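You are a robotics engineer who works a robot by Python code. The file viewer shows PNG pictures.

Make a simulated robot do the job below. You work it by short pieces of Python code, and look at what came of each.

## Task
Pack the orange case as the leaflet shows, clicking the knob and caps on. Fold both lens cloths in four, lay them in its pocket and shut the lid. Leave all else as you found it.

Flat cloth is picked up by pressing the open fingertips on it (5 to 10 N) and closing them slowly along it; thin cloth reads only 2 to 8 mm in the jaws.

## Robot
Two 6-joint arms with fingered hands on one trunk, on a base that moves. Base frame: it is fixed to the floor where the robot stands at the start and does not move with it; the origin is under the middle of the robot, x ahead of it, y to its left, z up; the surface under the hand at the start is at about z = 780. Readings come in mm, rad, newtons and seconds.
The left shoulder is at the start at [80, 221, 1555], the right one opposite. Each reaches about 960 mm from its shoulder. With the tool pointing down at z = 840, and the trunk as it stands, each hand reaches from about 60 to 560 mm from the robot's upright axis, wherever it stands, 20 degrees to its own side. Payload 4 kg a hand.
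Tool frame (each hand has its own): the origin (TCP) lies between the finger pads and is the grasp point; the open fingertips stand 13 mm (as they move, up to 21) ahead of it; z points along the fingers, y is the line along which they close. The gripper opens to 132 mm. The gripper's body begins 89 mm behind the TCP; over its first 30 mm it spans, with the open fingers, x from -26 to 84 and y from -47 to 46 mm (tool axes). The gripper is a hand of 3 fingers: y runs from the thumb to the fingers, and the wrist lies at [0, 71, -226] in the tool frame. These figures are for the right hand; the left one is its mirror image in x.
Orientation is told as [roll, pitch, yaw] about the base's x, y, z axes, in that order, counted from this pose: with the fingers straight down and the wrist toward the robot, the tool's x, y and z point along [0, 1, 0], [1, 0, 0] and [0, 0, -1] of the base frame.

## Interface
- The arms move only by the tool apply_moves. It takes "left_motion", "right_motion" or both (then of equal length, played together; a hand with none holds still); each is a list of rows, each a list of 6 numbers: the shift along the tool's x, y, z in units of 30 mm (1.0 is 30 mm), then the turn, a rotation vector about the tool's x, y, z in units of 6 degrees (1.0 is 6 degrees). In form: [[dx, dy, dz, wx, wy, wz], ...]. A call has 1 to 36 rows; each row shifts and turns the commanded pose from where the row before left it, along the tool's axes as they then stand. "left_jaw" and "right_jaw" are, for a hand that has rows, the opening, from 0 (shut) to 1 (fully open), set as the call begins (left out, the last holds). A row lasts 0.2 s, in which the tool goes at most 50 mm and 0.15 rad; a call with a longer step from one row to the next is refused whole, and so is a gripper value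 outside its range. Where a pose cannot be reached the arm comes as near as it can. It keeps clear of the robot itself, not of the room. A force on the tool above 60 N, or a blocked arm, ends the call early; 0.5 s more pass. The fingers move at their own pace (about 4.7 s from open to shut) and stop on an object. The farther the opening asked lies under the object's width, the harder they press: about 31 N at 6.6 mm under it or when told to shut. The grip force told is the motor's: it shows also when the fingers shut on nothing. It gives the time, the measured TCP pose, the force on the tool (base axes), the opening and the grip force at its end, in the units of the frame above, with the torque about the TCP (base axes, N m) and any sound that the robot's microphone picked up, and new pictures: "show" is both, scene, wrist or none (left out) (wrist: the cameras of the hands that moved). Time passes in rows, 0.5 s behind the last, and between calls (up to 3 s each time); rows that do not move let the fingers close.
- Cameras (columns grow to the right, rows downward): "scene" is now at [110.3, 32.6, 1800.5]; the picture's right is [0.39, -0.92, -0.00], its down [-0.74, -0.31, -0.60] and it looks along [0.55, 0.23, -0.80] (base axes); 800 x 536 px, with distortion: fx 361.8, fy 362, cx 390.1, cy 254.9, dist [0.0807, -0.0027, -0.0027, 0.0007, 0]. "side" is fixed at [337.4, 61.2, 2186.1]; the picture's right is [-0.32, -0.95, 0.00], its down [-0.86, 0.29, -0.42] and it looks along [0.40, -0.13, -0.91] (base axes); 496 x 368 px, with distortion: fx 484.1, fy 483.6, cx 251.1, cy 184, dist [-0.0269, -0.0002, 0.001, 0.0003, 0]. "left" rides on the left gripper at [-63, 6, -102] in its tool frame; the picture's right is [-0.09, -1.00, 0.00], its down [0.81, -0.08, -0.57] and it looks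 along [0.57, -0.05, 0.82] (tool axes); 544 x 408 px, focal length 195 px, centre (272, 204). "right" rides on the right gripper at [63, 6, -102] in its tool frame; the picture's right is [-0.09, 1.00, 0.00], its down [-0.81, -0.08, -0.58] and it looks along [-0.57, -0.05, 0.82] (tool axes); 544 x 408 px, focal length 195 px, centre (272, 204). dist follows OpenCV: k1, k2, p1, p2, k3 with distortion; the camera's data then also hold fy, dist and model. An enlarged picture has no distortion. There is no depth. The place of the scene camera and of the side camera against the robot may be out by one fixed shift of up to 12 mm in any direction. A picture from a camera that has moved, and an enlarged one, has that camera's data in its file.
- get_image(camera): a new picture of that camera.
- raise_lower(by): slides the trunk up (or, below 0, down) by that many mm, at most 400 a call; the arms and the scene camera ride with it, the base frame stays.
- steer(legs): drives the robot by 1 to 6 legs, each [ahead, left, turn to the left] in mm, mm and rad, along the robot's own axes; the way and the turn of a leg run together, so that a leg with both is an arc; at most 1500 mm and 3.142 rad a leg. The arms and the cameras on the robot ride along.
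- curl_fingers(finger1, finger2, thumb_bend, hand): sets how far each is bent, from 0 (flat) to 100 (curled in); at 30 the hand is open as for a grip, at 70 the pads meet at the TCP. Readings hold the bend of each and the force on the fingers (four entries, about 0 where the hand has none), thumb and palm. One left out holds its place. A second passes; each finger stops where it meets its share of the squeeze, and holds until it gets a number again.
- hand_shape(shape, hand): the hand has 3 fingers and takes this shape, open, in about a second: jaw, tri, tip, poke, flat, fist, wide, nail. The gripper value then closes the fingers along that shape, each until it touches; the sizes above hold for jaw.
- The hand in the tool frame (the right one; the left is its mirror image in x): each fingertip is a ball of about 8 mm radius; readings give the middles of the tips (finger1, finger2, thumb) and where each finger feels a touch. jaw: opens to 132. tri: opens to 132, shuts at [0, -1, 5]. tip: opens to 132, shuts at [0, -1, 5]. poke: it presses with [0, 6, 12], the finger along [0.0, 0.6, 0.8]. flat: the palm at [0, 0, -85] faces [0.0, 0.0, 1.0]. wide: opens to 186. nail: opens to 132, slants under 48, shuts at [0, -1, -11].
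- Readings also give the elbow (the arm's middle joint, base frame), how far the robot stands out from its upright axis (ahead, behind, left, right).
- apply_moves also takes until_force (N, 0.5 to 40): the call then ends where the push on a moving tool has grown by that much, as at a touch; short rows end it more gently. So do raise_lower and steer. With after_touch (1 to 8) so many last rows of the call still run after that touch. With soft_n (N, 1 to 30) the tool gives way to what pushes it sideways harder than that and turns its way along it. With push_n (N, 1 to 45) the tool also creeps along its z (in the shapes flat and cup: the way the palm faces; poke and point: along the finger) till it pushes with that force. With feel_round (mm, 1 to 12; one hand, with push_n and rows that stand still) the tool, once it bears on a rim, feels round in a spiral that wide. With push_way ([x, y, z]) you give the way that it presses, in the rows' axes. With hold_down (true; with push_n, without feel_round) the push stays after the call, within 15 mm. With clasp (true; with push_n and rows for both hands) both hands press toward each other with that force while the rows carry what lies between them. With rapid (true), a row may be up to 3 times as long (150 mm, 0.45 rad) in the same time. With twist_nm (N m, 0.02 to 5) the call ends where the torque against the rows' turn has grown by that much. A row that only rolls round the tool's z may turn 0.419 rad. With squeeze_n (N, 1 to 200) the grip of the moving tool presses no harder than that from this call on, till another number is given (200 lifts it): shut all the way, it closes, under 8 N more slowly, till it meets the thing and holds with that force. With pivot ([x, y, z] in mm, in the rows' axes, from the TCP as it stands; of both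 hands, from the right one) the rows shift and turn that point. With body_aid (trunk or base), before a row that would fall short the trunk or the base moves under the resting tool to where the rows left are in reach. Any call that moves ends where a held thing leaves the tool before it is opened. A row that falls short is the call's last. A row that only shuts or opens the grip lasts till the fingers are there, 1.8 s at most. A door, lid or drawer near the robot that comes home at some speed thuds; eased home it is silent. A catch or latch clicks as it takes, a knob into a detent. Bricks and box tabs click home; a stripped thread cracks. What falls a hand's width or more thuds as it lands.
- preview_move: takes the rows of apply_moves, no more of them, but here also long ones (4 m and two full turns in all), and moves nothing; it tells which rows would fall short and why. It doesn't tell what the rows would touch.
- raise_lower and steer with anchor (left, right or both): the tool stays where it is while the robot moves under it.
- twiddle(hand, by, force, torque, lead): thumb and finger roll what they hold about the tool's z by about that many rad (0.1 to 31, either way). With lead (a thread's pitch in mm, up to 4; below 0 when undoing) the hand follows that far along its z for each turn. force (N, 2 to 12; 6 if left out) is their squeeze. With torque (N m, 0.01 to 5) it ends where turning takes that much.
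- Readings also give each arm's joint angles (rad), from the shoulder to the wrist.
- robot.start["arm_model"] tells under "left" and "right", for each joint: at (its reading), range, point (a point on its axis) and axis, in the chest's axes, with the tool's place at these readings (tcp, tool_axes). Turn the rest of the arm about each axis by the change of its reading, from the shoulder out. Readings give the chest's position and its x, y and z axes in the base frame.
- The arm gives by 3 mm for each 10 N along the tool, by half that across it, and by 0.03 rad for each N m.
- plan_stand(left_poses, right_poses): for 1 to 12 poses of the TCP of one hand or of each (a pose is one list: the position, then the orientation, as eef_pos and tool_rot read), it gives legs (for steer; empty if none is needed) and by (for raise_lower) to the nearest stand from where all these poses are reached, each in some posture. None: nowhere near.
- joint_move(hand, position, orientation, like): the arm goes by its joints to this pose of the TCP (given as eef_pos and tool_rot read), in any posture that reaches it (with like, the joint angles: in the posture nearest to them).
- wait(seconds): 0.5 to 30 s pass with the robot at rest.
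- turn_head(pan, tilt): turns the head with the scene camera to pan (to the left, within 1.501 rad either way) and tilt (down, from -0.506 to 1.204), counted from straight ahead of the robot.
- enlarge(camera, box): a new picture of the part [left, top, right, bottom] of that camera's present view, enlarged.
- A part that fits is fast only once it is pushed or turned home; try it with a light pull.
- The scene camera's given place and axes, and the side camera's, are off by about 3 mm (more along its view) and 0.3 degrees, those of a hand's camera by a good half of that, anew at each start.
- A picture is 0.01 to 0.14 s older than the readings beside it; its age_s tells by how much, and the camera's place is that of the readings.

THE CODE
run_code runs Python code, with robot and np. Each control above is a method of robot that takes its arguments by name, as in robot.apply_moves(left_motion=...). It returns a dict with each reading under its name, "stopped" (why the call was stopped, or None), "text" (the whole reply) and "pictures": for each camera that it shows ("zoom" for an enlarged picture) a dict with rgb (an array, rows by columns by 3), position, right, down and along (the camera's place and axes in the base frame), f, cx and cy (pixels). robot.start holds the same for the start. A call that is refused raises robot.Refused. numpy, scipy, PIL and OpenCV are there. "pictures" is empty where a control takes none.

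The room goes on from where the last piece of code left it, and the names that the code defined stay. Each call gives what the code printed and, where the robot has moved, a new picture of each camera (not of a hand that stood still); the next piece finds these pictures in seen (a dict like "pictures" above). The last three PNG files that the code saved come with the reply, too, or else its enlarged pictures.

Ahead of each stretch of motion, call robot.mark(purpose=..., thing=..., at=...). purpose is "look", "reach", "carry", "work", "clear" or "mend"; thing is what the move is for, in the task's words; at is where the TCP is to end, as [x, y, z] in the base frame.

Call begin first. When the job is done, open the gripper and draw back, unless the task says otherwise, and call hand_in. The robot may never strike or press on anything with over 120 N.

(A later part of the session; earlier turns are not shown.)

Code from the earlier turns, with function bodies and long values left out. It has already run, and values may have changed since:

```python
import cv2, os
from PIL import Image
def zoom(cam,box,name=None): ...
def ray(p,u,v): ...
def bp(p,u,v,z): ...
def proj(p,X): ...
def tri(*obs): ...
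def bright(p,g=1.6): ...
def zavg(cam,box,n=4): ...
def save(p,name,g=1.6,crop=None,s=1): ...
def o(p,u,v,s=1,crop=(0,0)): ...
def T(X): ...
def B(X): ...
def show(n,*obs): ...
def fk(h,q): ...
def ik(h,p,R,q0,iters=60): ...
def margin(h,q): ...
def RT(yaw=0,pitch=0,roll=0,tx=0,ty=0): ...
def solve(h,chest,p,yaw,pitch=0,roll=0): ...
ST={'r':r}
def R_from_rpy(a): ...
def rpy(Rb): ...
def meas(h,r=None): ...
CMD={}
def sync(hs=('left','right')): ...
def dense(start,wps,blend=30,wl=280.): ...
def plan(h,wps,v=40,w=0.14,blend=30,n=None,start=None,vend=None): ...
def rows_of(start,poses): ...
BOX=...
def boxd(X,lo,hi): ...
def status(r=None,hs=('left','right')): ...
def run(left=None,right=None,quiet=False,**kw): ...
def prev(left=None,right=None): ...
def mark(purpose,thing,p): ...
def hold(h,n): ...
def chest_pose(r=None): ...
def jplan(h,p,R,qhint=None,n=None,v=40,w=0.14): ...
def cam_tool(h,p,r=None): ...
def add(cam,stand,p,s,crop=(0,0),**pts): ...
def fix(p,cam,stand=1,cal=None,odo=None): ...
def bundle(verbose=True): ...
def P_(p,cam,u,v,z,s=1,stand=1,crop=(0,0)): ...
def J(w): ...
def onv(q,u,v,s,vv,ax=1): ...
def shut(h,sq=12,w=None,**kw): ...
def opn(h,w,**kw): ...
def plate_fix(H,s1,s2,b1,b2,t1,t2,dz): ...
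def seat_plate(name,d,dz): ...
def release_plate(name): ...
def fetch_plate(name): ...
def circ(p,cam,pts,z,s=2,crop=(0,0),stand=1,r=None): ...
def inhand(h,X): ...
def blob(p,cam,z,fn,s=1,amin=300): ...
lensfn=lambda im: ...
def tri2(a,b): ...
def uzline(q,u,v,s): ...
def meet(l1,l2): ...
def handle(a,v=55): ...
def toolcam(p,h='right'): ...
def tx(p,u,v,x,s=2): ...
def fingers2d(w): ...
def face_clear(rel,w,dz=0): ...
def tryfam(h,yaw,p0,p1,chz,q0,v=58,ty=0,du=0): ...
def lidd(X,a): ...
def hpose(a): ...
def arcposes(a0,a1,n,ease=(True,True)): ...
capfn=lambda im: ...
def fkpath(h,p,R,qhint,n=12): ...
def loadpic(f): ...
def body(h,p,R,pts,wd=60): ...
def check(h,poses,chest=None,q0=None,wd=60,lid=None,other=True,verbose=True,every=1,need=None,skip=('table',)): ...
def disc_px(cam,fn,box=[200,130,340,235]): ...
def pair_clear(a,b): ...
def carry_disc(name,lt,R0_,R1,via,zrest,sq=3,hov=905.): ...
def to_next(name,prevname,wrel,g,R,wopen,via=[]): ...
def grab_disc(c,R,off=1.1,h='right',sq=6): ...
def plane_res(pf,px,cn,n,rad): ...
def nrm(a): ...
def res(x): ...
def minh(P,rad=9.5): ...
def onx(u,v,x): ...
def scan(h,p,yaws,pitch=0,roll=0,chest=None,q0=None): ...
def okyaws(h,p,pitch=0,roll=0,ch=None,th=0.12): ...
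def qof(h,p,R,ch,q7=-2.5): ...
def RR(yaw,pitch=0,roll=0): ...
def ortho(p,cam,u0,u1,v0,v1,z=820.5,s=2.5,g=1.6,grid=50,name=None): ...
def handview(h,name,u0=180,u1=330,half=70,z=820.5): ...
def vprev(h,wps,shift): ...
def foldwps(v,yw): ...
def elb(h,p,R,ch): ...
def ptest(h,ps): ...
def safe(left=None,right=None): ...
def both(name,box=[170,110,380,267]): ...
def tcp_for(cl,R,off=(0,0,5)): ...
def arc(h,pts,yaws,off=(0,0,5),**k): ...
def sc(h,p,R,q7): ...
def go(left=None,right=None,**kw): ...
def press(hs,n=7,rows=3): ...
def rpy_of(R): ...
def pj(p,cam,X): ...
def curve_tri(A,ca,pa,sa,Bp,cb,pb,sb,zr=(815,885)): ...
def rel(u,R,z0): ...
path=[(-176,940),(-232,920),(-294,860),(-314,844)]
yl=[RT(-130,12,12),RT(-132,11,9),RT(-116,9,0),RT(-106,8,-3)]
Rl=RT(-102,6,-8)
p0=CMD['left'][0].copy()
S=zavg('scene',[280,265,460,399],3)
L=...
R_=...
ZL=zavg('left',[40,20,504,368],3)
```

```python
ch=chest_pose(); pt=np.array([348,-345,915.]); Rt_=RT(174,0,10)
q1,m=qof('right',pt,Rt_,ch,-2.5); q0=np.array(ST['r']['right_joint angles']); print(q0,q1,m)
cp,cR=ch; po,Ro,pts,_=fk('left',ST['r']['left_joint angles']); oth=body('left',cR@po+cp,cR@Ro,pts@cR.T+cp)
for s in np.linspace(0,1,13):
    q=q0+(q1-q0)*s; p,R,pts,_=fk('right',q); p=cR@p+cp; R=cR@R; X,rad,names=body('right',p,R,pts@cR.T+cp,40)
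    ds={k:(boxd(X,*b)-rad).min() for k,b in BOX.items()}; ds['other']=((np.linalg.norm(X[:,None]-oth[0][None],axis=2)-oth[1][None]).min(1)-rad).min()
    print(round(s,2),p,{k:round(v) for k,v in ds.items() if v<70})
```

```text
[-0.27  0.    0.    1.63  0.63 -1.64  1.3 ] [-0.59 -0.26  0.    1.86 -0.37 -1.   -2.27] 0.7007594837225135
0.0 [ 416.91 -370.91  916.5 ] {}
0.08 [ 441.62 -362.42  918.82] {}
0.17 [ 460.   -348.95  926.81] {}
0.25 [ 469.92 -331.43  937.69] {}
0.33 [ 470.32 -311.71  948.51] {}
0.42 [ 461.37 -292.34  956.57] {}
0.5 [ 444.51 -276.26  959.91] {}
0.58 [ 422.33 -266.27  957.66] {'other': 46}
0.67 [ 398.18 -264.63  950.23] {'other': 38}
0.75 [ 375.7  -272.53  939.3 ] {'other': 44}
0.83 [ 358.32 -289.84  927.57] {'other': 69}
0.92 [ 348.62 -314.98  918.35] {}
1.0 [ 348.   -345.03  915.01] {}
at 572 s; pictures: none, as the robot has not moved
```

```python
mark('reach','white lens cloth',pt)
r=robot.joint_move(hand='right',position=[float(x) for x in B(pt)],orientation=[float(x) for x in rpy_of(Rt_)],like=[float(x) for x in q1]); ST['r']=r; sync(['right']); status()
print(r['right_joint angles'])
ZR=zavg('right',[40,20,504,368],3); a=ortho(ZR,'right',190,490,-370,-150,z=826,s=3,g=1.3,grid=20,name='a.png')
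S=zavg('scene',[310,265,440,385],3); ortho(S,'scene',190,490,-370,-150,z=823,s=3,g=1.2,grid=20,name='b.png')
```

```text
left at [ 334.89 -183.6   903.4 ] cmd-err [-0.11  1.4  -1.6 ] [-0.33 -0.11  0.44] F [ 0.22  0.04 -0.1 ] w 39.6 g 0.1
right at [ 348.21 -344.73  915.2 ] cmd-err [0. 0. 0.] [0. 0. 0.] F [0.5  0.27 0.5 ] w 38.4 g 0.1
t 576.3 chest z 1537.5 stopped: None []
[-0.597, -0.269, 0.0, 1.873, -0.37, -1.002, -2.271]
at 576 s; pictures: scene, right, side, a.png, b.png
```

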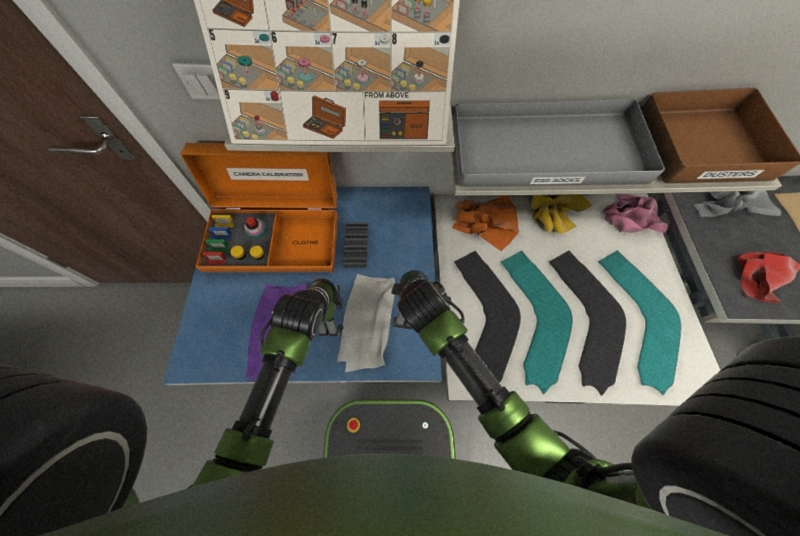

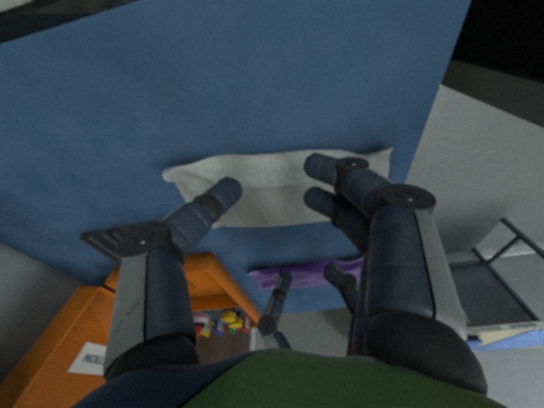

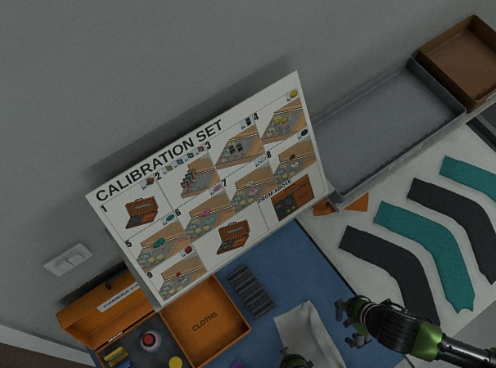

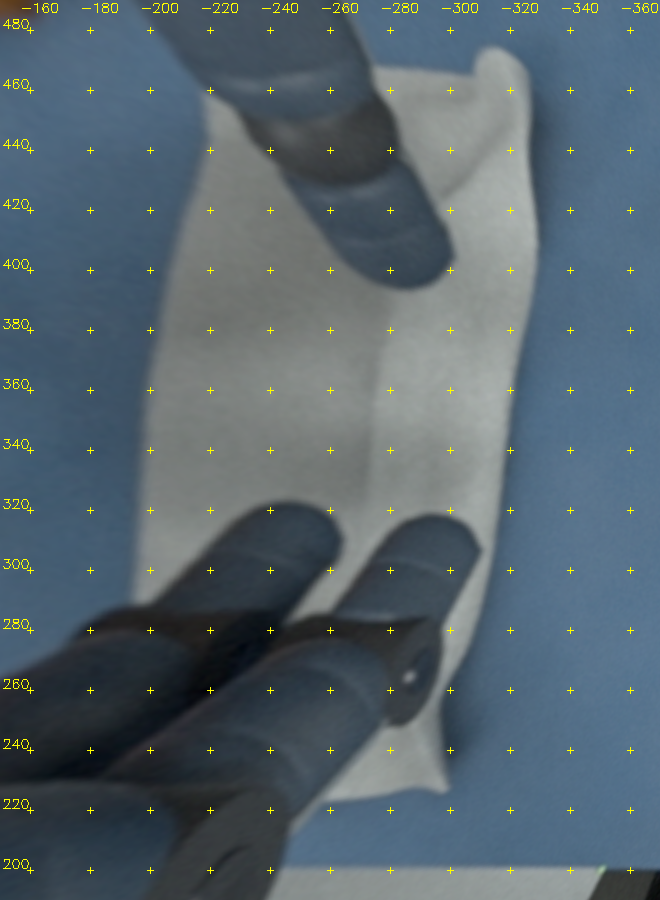

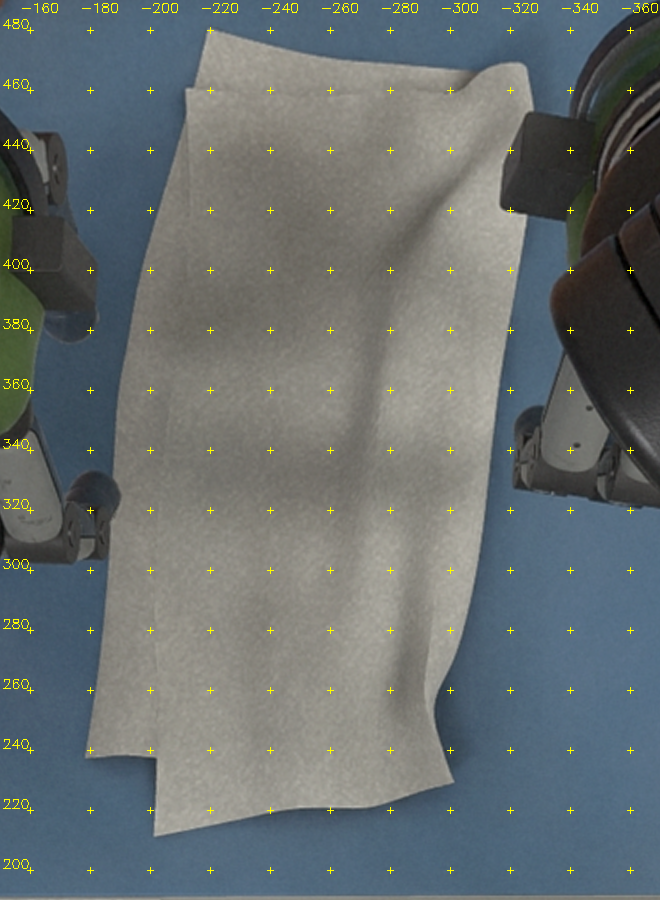

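```python
off=np.array([0,-35.,9.])
Ra=RT(-183,-5,2); Rb=RT(-186,0,1)
th0=np.array([378,-219,831.5]); th1=np.array([397,-220,831.5])
pa=tcp_for(th0,Ra,off); pb=tcp_for(th1,Rb,off)
mark('reach','white lens cloth',pa)
L=plan('left',[(pa+[0,2,26],Ra),(pa,Ra)],v=20,blend=18)
check('left',L+[(pb,Rb)],need=None,wd=52); print(ptest('left',L+plan('left',[(pb,Rb)],start=L[-1])))
print(pa,pb)
```

```text
left 7 rows; ikerr 0.0 margin 0.16 dq 0.13 {'table': (5, 'tip')} q [-0.45 -0.24  0.    1.63 -0.34 -0.76 -2.63]
ok
[ 343.97 -217.48  843.57] [ 362.19 -216.5   840.56]
at 576 s; pictures: scene, side
```

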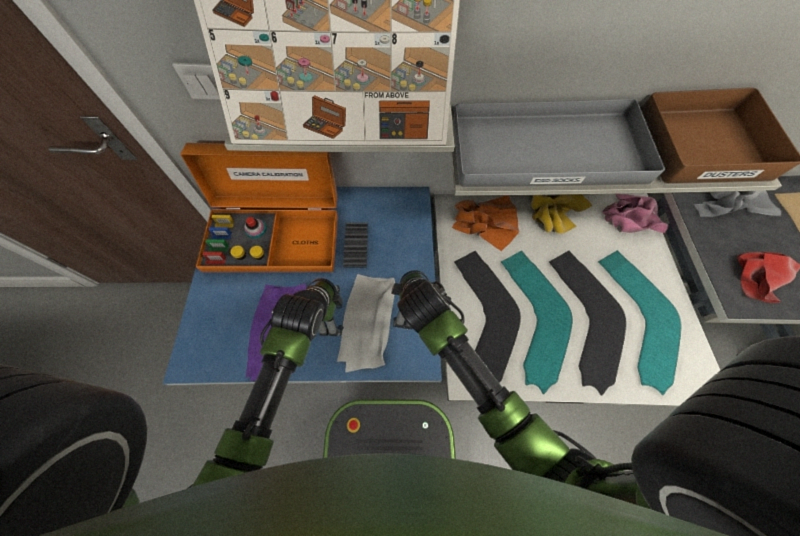

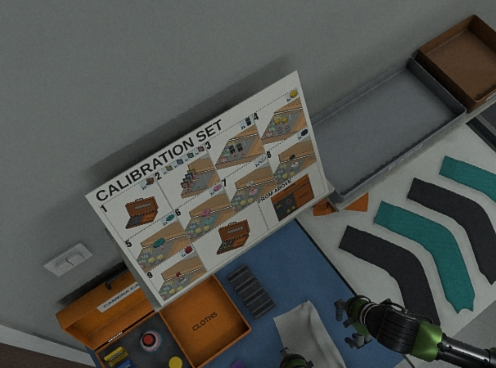

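```python
Ra=RT(-188,-5,0); Rb=RT(-188,0,0); pa=tcp_for(th0,Ra,off)
L=plan('left',[(pa+[0,2,26],Ra),(pa,Ra)],v=20,blend=18)
check('left',L,need=5,wd=52)
r=go(L,None,left_jaw=J(51))
press(['left'],3)
handview('left','a.png')
mark('work','white lens cloth',pb)
p0,R0=CMD['left']
r=run([(p0+np.array([19,-1,0])*k/5,R0) for k in range(1,6)],None,push_n=3)
print(r['left_fingertips'])
handview('left','b.png')
S=zavg('scene',[310,265,440,385],3); ortho(S,'scene',190,490,-370,-150,z=823,s=3,g=1.2,grid=20,name='c.png')
```

```text
left 6 rows; ikerr 0.0 margin 0.12 dq 0.06 {'table': (6, 'tip')} q [-0.42 -0.25  0.    1.67 -0.2  -0.83 -2.77]
left at [ 344.14 -212.64  842.1 ] cmd-err [-0.11  1.49 -1.39] [-0.21  0.06  0.06] F [ 0.43  0.39 -0.7 ] w 51.2 g 0.1
t 578.3 chest z 1537.5 stopped: None ["left joints allow a turn about the tool's z of: [0.0, -2.094]"]
left at [ 345.03 -212.81  838.3 ] cmd-err [0. 0. 0.] [0. 0. 0.] F [-0.39  0.43  4.9 ] w 50.0 g 0.2
t 580.2 chest z 1537.6 stopped: None ["left joints allow a turn about the tool's z of: [0.0, -2.094]"]
left at [ 363.59 -213.64  838.7 ] cmd-err [-0.44  0.17  0.4 ] [ 0.07  0.11 -0.06] F [-2.43 -0.1   3.9 ] w 50.8 g 0.1
t 581.7 chest z 1537.5 stopped: None ["left joints allow a turn about the tool's z of: [0.0, -2.269]"]
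[[-12.2, 32.5, 4.8], [11.5, 32.7, 4.8], [-0.3, -35.7, 3.6]]
at 582 s; pictures: scene, left, side, a.png, b.png, c.png
```

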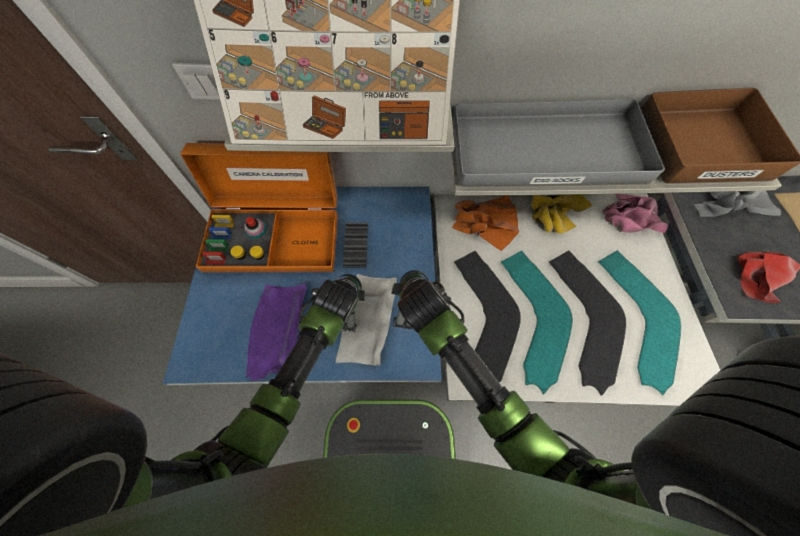

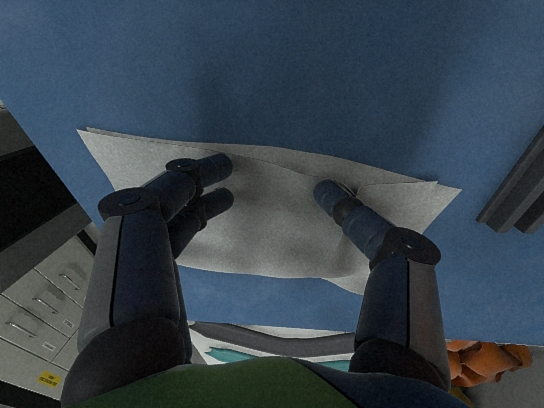

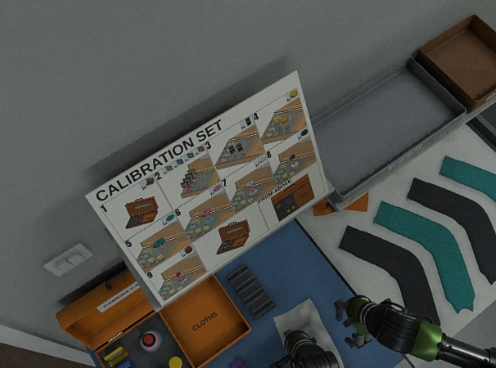

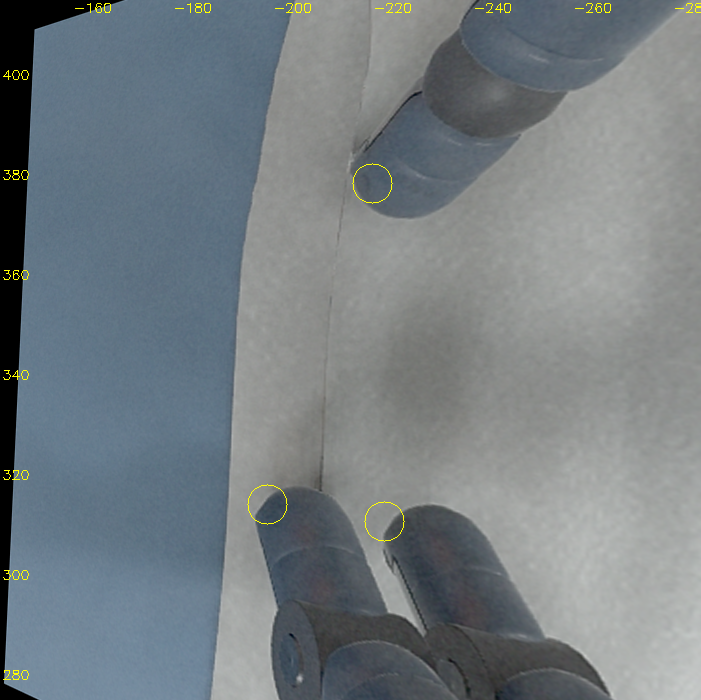

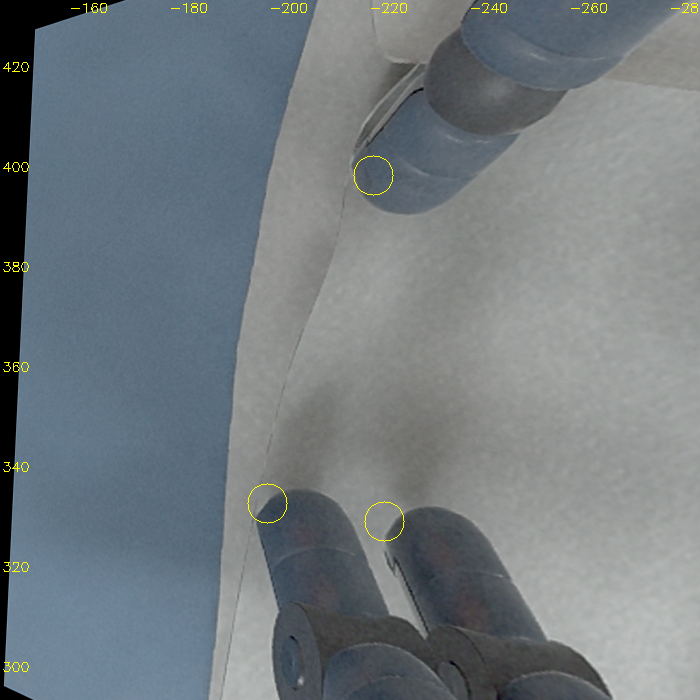

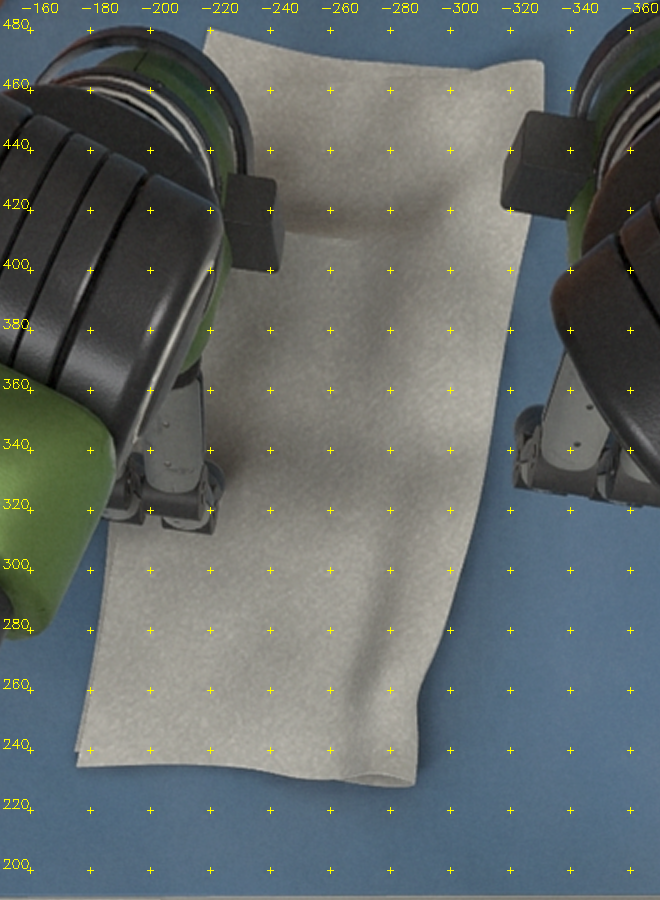

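```python
fin=np.array([11.5,32.7,4.8])
p0,R0=CMD['left']; f0=p0+R0@fin; print(f0)
Rc=RT(-189,2,8); pc=tcp_for([f0[0],f0[1]+2,832.],Rc,fin)
mark('work','white lens cloth',pc+[0,-8,0])
L=plan('left',[(p0+[0,0,2.5],R0),(pc,Rc)],v=10,w=0.08,blend=3); check('left',L,need=5,wd=52)
r=go(L,None); press(['left'],3)
p0,R0=CMD['left']
r=run([(p0+np.array([0,-8.5,0])*k/3,R0) for k in range(1,4)],None,push_n=3)
handview('left','a.png')
```

```text
[ 329.34 -220.53  836.79]
left 5 rows; ikerr 0.0 margin 0.21 dq 0.1 {'table': (1, 'tip')} q [-0.53 -0.23  0.    1.61 -0.49 -0.79 -2.58]
left at [ 363.3  -213.24  837.5 ] cmd-err [ 0.08 -0.22 -1.31] [-0.22 -0.16 -0.17] F [ 0.02 -0.63  0.  ] w 51.2 g 0.1
t 583.2 chest z 1537.5 stopped: None ["left joints allow a turn about the tool's z of: [0.175, -1.047]"]
left at [ 363.02 -213.47  837.3 ] cmd-err [0. 0. 0.] [0. 0. 0.] F [ 0.7  -0.11  2.7 ] w 51.2 g 0.0
t 584.1 chest z 1537.6 stopped: None ["left joints allow a turn about the tool's z of: [0.175, -1.047]"]
left at [ 363.16 -221.24  837.5 ] cmd-err [0.14 0.72 0.2 ] [0.14 0.15 0.29] F [0.75 1.44 3.6 ] w 51.6 g 0.0
t 585.2 chest z 1537.5 stopped: None ["left joints allow a turn about the tool's z of: [0.175, -0.873]"]
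at 585 s; pictures: scene, left, side, a.png
```

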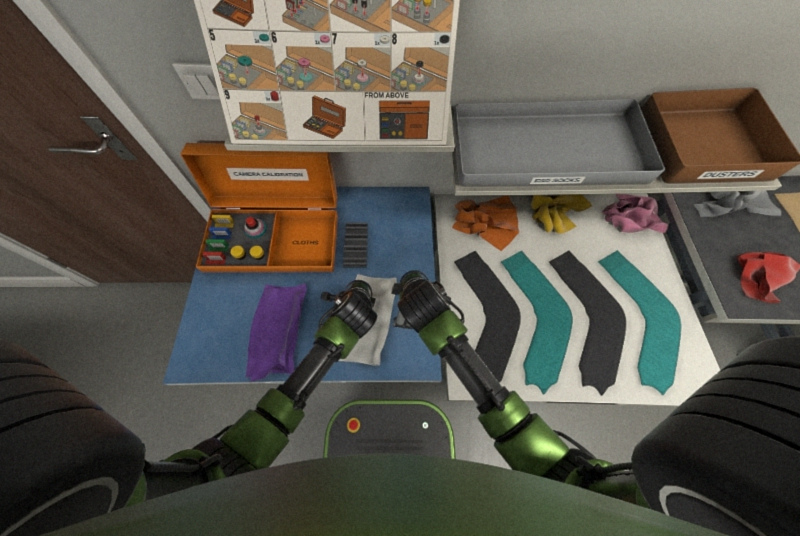

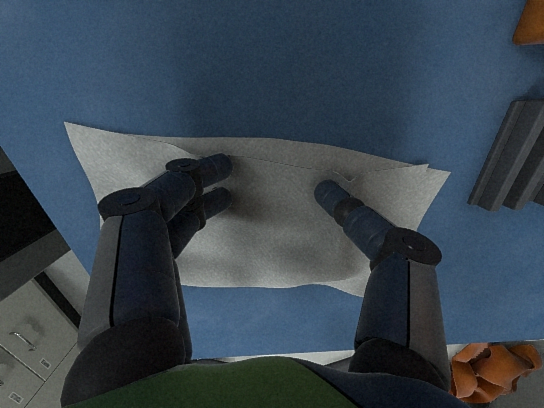

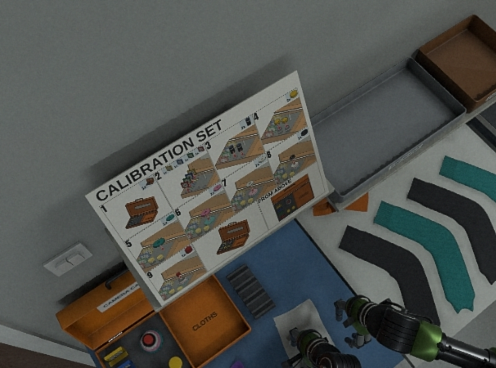

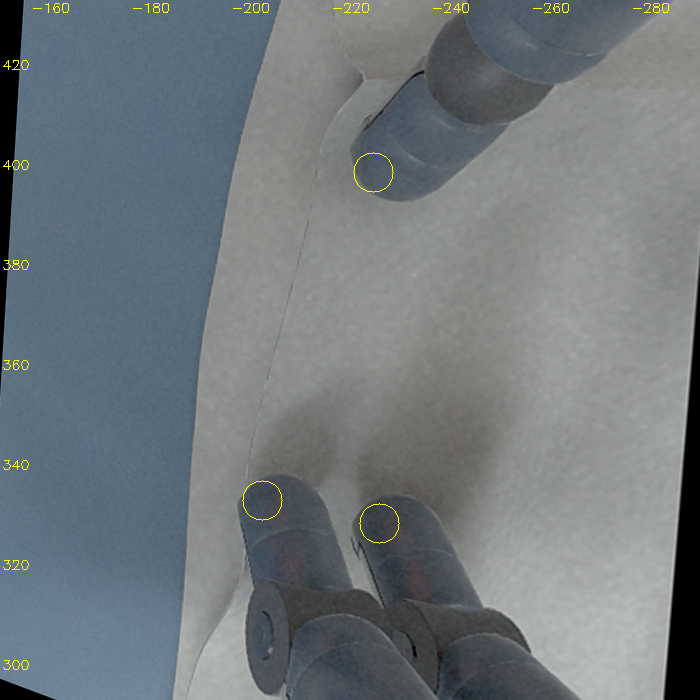

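```python
p0,R0=CMD['left']
Rd=RT(-191.5,0,-1); pd=tcp_for([398,-219.5,831.],Rd,[-0.3,-35.7,3.6])
mark('reach','white lens cloth',pd)
L=[(p0+[0,-4,-0.5],R0),(p0+[0,-4.5,4],R0)]; L+=plan('left',[(pd+[0,0,5],Rd),(pd+[0,0,2.5],Rd)],v=10,w=0.09,blend=3,start=L[-1]); check('left',L,need=5,wd=52)
r=go(L,None)
handview('left','a.png')
```

```text
left 6 rows; ikerr 0.0 margin 0.14 dq 0.14 {'table': (0, 'tip'), 'other': (37, 'wrist')} q [-0.39 -0.26  0.    1.63 -0.17 -0.69 -2.86]
left at [ 362.86 -213.31  836.1 ] cmd-err [-0.1  -0.7  -0.88] [ 0.13 -0.23 -0.21] F [-0.12 -0.38  3.1 ] w 51.6 g 0.0
t 586.7 chest z 1537.6 stopped: None ["left joints allow a turn about the tool's z of: [0.0, -2.443]"]
at 587 s; pictures: scene, left, side, a.png
```

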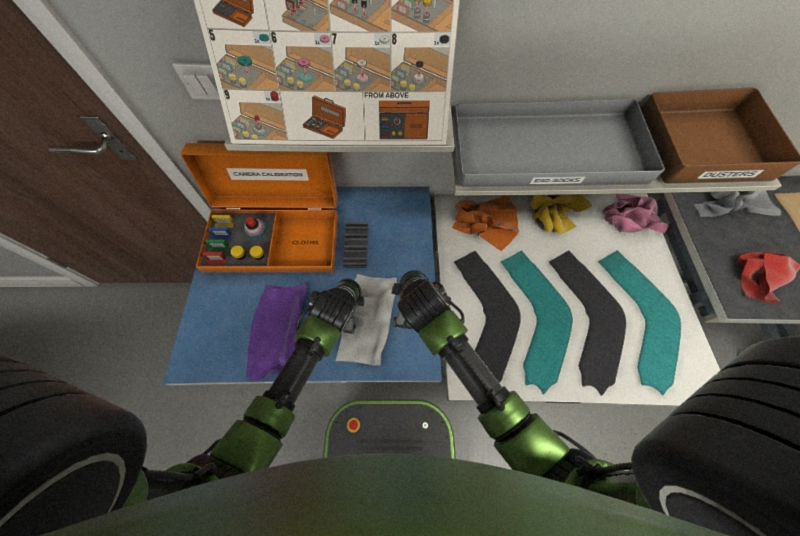

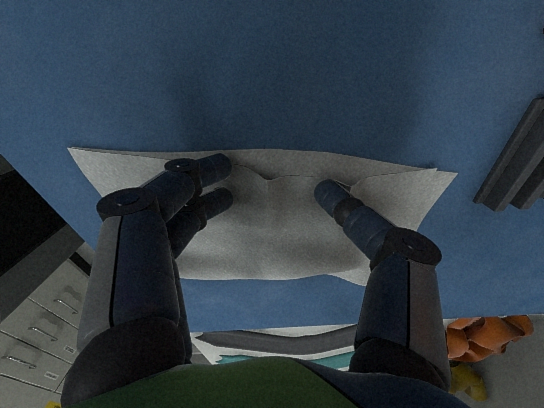

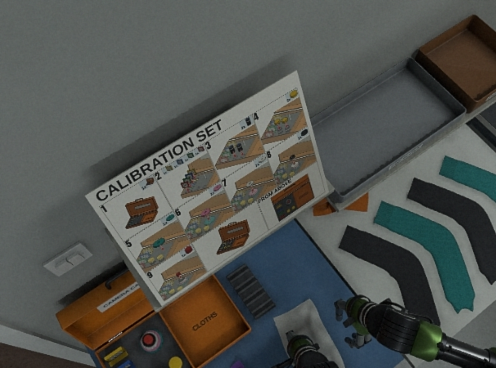

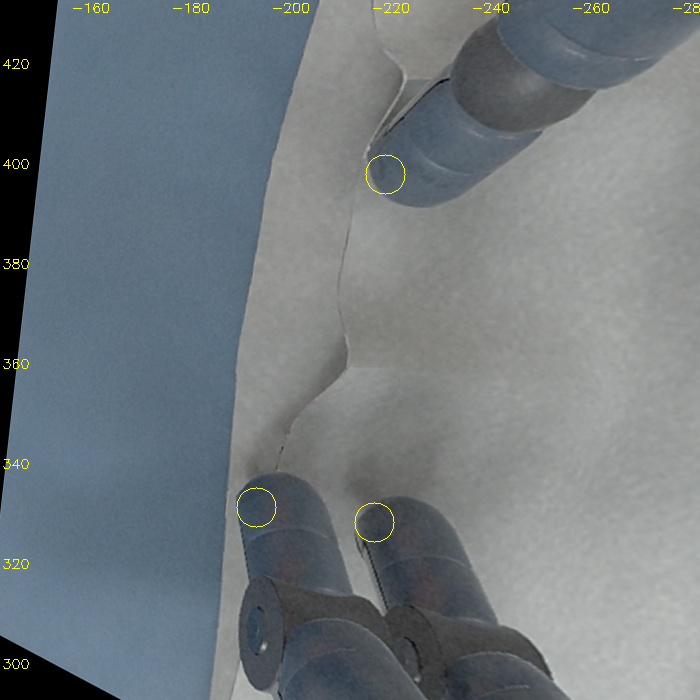

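```python
p0,R0=CMD['left']
Rd=RT(-193,0,-2.5); pd=tcp_for([398,-218,831.],Rd,[-0.3,-35.7,3.6])
L=[(p0+[0,0,7],R0),(pd+[0,0,10],Rd),(pd+[0,0,7],Rd),(pd+[0,0,3.5],Rd)]; check('left',L,need=5,wd=52)
r=go(L,None); press(['left'],7)
handview('left','a.png'); print(ST['r']['left_finger forces'],[ (CMD['left'][0]+CMD['left'][1]@t).round(1) for t in np.array(ST['r']['left_fingertips'])])
print([l for l in ST['r']['text'].split('\n') if 'touch' in l or 'feel' in l])
```

```text
left 4 rows; ikerr 0.0 margin 0.04 dq 0.1 {'table': (1, 'tip')} q [-0.35 -0.26  0.    1.64 -0.07 -0.67 -2.96]
left at [ 362.55 -210.19  836.3 ] cmd-err [-0.6  -0.08 -1.46] [ 0.31 -0.08  0.08] F [ 0.27 -0.5   1.1 ] w 51.6 g 0.0
t 587.9 chest z 1537.5 stopped: None ["left joints allow a turn about the tool's z of: [0.0, -2.618]"]
left at [ 362.93 -210.3   835.6 ] cmd-err [0. 0. 0.] [0. 0. 0.] F [-0.11  0.66  6.9 ] w 52.0 g 0.0
t 588.8 chest z 1537.6 stopped: None ["left joints allow a turn about the tool's z of: [0.0, -2.618]"]
[0.0, 0.1, 0.0, 0.1, 0.1, 0.0] [array([ 331.8, -191. ,  829.9]), array([ 326.7, -215.1,  830.7]), array([ 397.8, -218.1,  832.2])]
[]
at 589 s; pictures: scene, left, side, a.png
```

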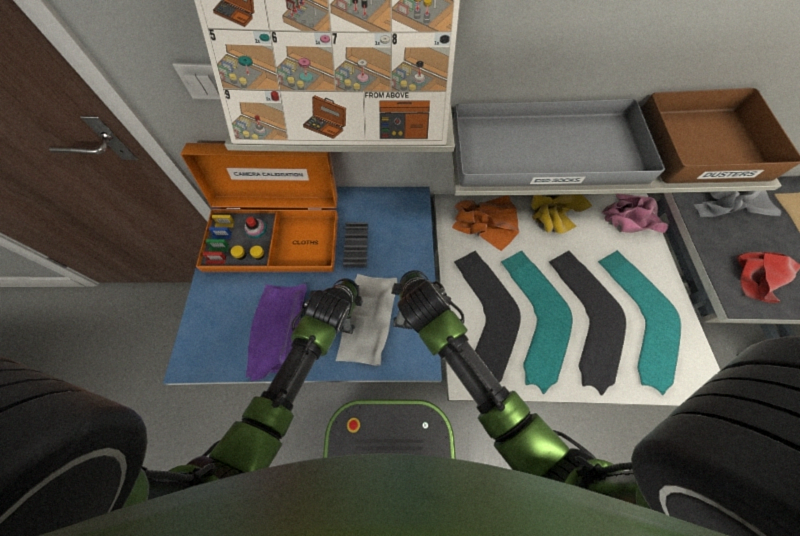

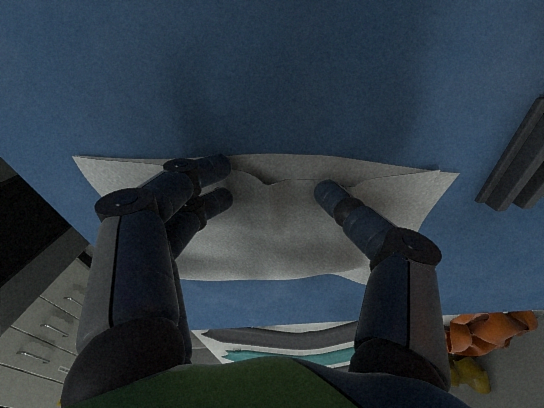

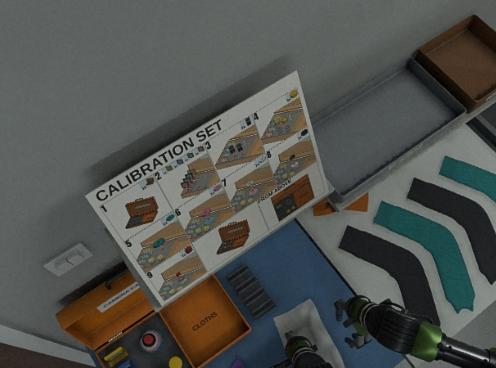

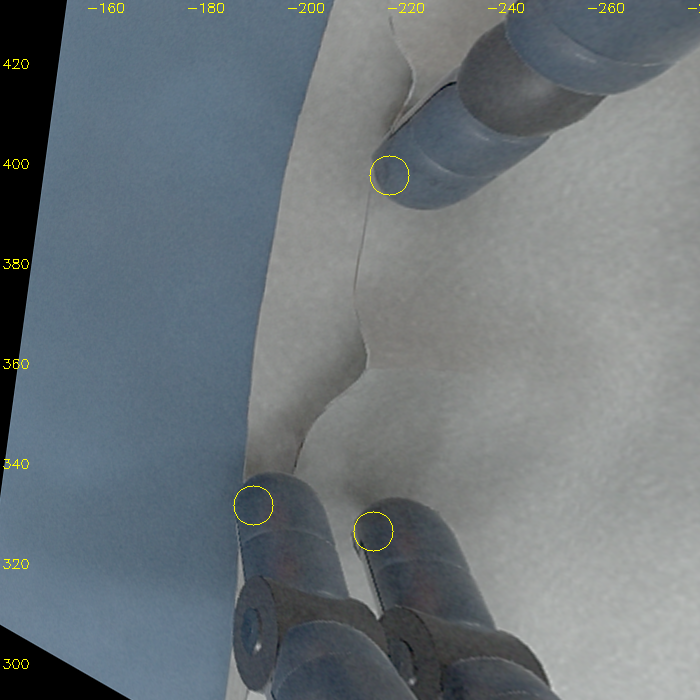

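```python
p0,R0=CMD['left']; d=-R0[:,1].copy(); d[2]=0; d/=np.linalg.norm(d)
mark('work','white lens cloth',p0+28*d)
st=np.cumsum([3.2,3,3,3,3,3,3,2.6,2.2,1.6,0.4,0,0])
L=[(p0+s*d,R0) for s in st]; check('left',L,need=5,wd=30)
r=run(L,None,left_jaw=0.0,squeeze_n=18,push_n=7)
print(r['left_fingertips'])
ZL=zavg('left',[60,110,484,310],3); Image.fromarray(cv2.resize(bright(ZL,1.5),None,fx=2.6,fy=2.6,interpolation=cv2.INTER_CUBIC)).save('a.png')
ZL=zavg('left',[215,130,335,230],3); Image.fromarray(cv2.resize(bright(ZL,1.5),None,fx=2,fy=2,interpolation=cv2.INTER_CUBIC)).save('b.png')
S=zavg('scene',[310,265,440,385],3); ortho(S,'scene',190,490,-370,-150,z=823,s=3,g=1.2,grid=20,name='c.png')
```

```text
left 13 rows; ikerr 0.0 margin 0.04 dq 0.02 {'table': (0, 'tip')} q [-0.35 -0.19  0.    1.57 -0.08 -0.68 -2.97]
left at [ 390.43 -217.51  834.6 ] cmd-err [ 0.2  -0.95 -1.  ] [-0.21 -0.13 -0.  ] F [-0.67 -0.84  4.3 ] w 7.6 g 18.5
t 592.0 chest z 1537.5 stopped: None ["left joints allow a turn about the tool's z of: [0.0, -6.109]"]
[[-11.9, 23.0, 3.1], [11.6, 17.0, 4.0], [0.2, 5.5, -0.6]]
at 592 s; pictures: scene, left, side, a.png, b.png, c.png
```

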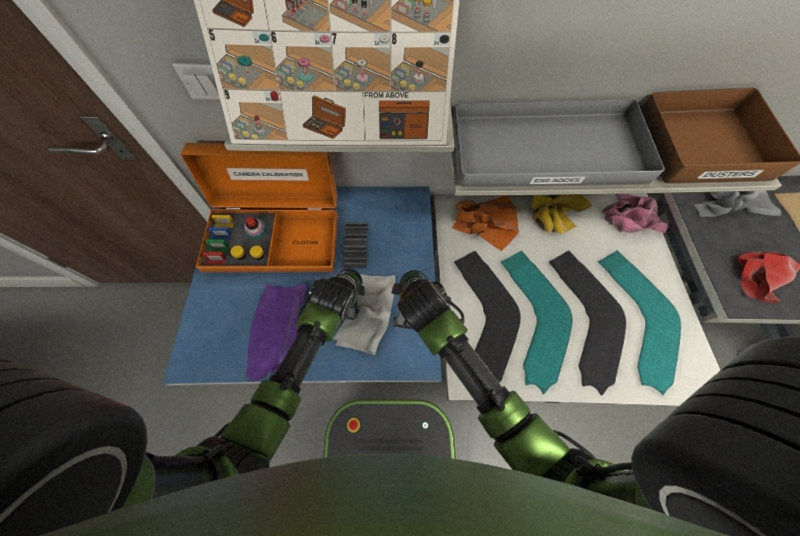

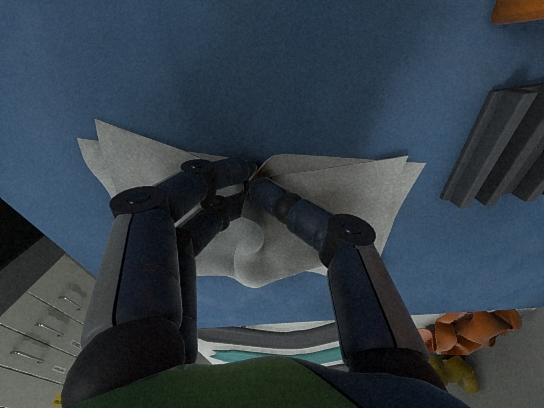

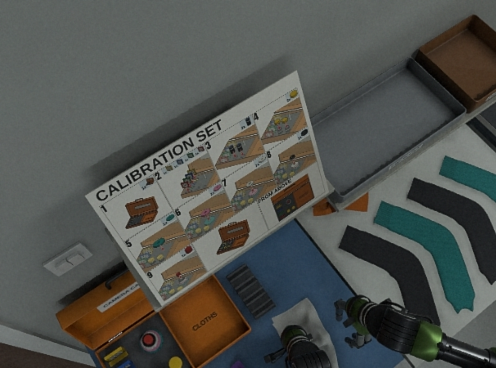

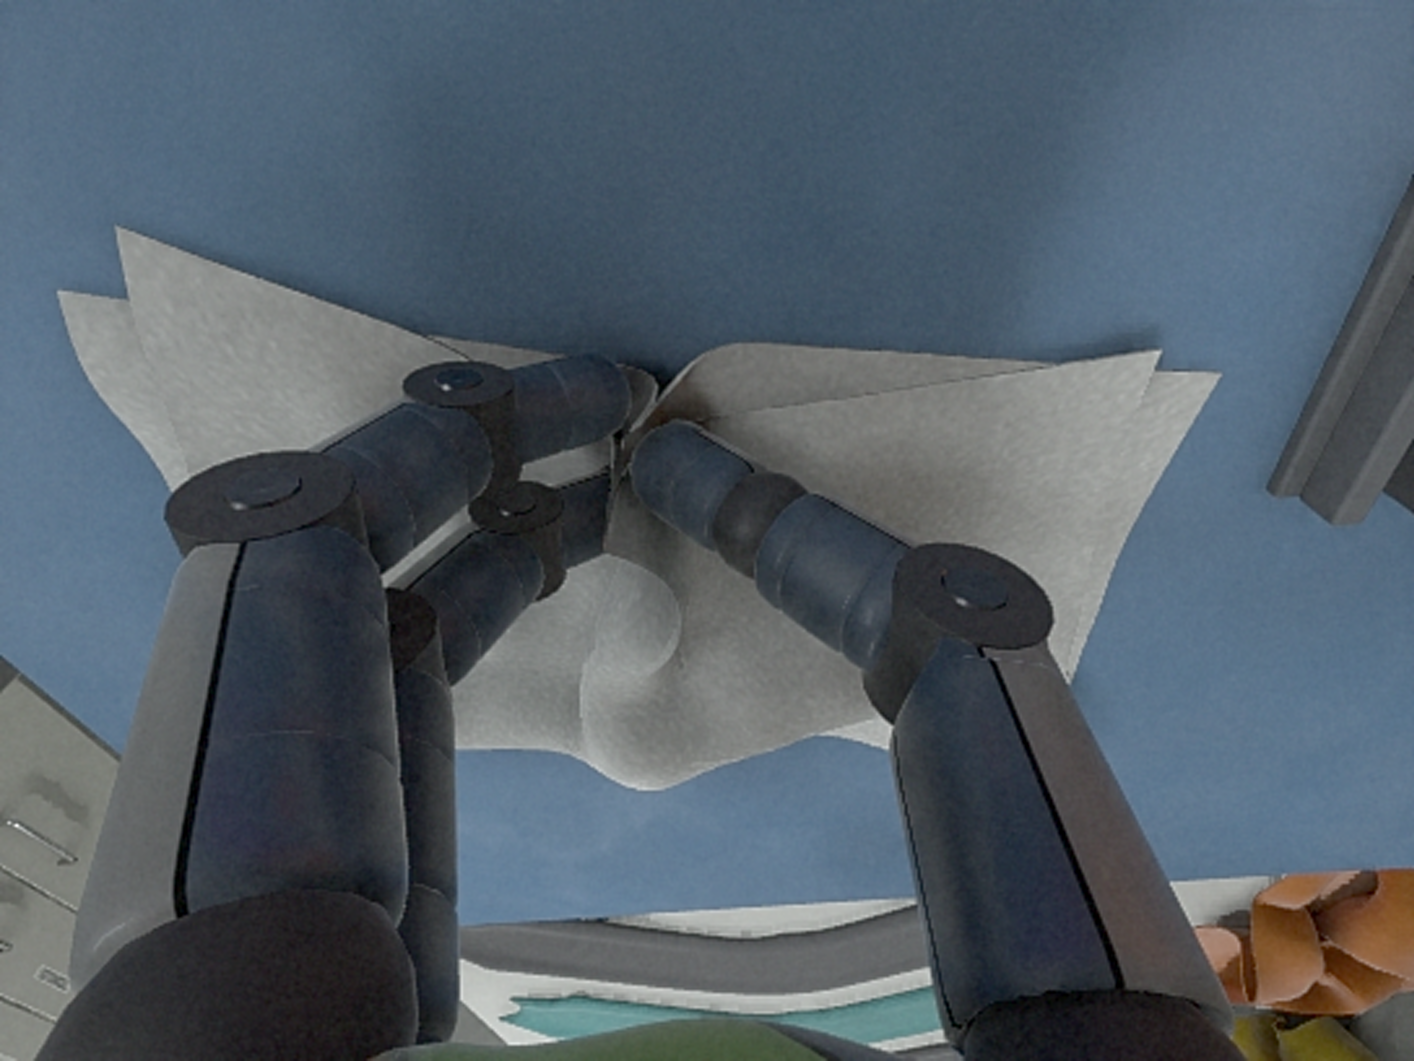

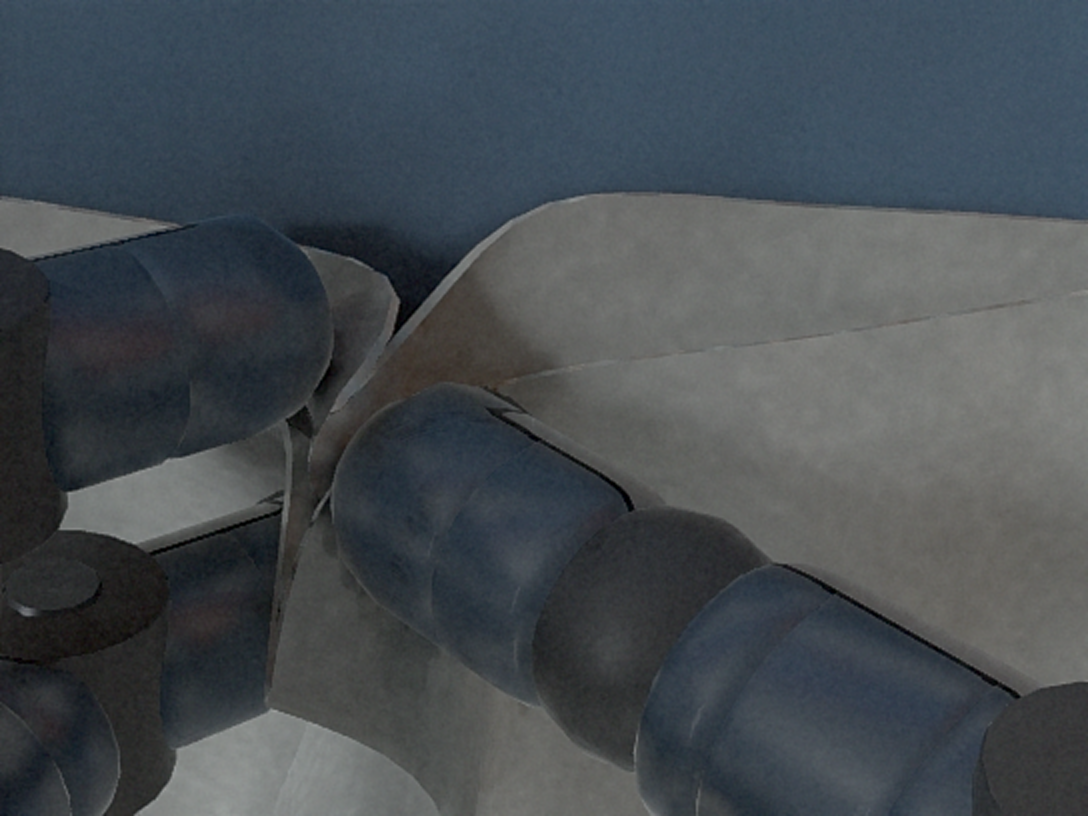

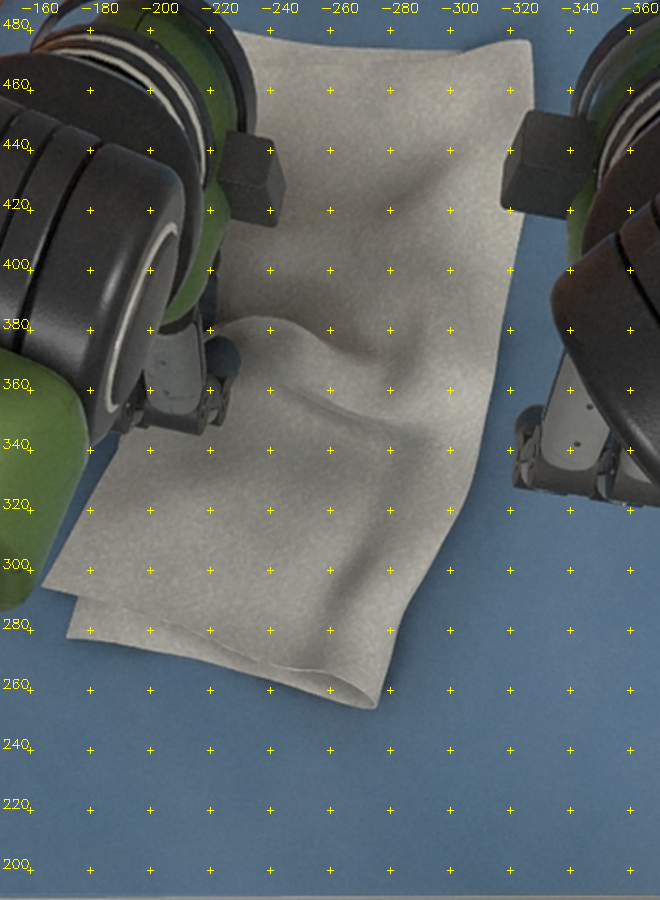

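```python
sync()
offL=np.array([0,12.,2.]); cN=CMD['left'][0]+CMD['left'][1]@offL; print(cN)
Rl=RT(-184,10,-18); pl=tcp_for(cN+[0,1,12],Rl,offL)
Rr=RT(167,0,6); pr=np.array([368,-295.5,841.])
L=plan('left',[(CMD['left'][0]+[0,0,7],RT(-188,4,-4)),(pl,Rl)],v=10,w=0.1,blend=4)
R_=plan('right',[(pr+[0,-4,40],Rr)],v=14,n=len(L))
check('left',L,other=False,wd=10);check('right',R_,other=False); pair_clear(L,R_+[(pr,Rr)])
print(ptest('left',L))
for y,p_,ro in ((-180,12,-18),(-176,14,-20),(-180,18,-22),(-172,10,-22)):
    R__=RT(y,p_,ro); LL=plan('left',[(tcp_for(cN+[0,1,12],R__,offL),R__)],w=0.1); print(y,p_,ro,end=' '); check('left',LL,other=False,wd=10); pair_clear(LL,R_+[(pr,Rr)])
```

```text
[ 378.73 -214.91  832.48]
left 6 rows; ikerr 0.0 margin -0.18 dq 0.16 {'table': (1, 'tip')} q [-0.19 -0.31  0.    1.62  0.34 -0.41 -3.18]
right 6 rows; ikerr 0.0 margin 0.73 dq 0.07 {} q [-0.73 -0.09  0.    1.62 -0.55 -1.09 -2.  ]
arms clear by 35
ok
-180 12 -18 left 6 rows; ikerr 0.0 margin 0.01 dq 0.07 {'table': (-1, 'tip')} q [-0.21 -0.32  0.    1.62  0.19 -0.36 -2.99]
arms clear by 34
-176 14 -20 left 7 rows; ikerr 0.0 margin 0.05 dq 0.07 {'table': (-1, 'tip')} q [-0.2  -0.33  0.    1.62  0.18 -0.32 -2.91]
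arms clear by 34
-180 18 -22 left 7 rows; ikerr 0.0 margin -0.5 dq 0.2 {'table': (-1, 'tip')} q [-0.16 -0.35  0.    1.6   0.71 -0.23 -3.5 ]
arms clear by 34
-172 10 -22 left 7 rows; ikerr 0.0 margin 0.05 dq 0.05 {'table': (-1, 'tip')} q [-0.18 -0.31  0.    1.62  0.17 -0.42 -2.83]
arms clear by 33
at 592 s; pictures: scene, side
```

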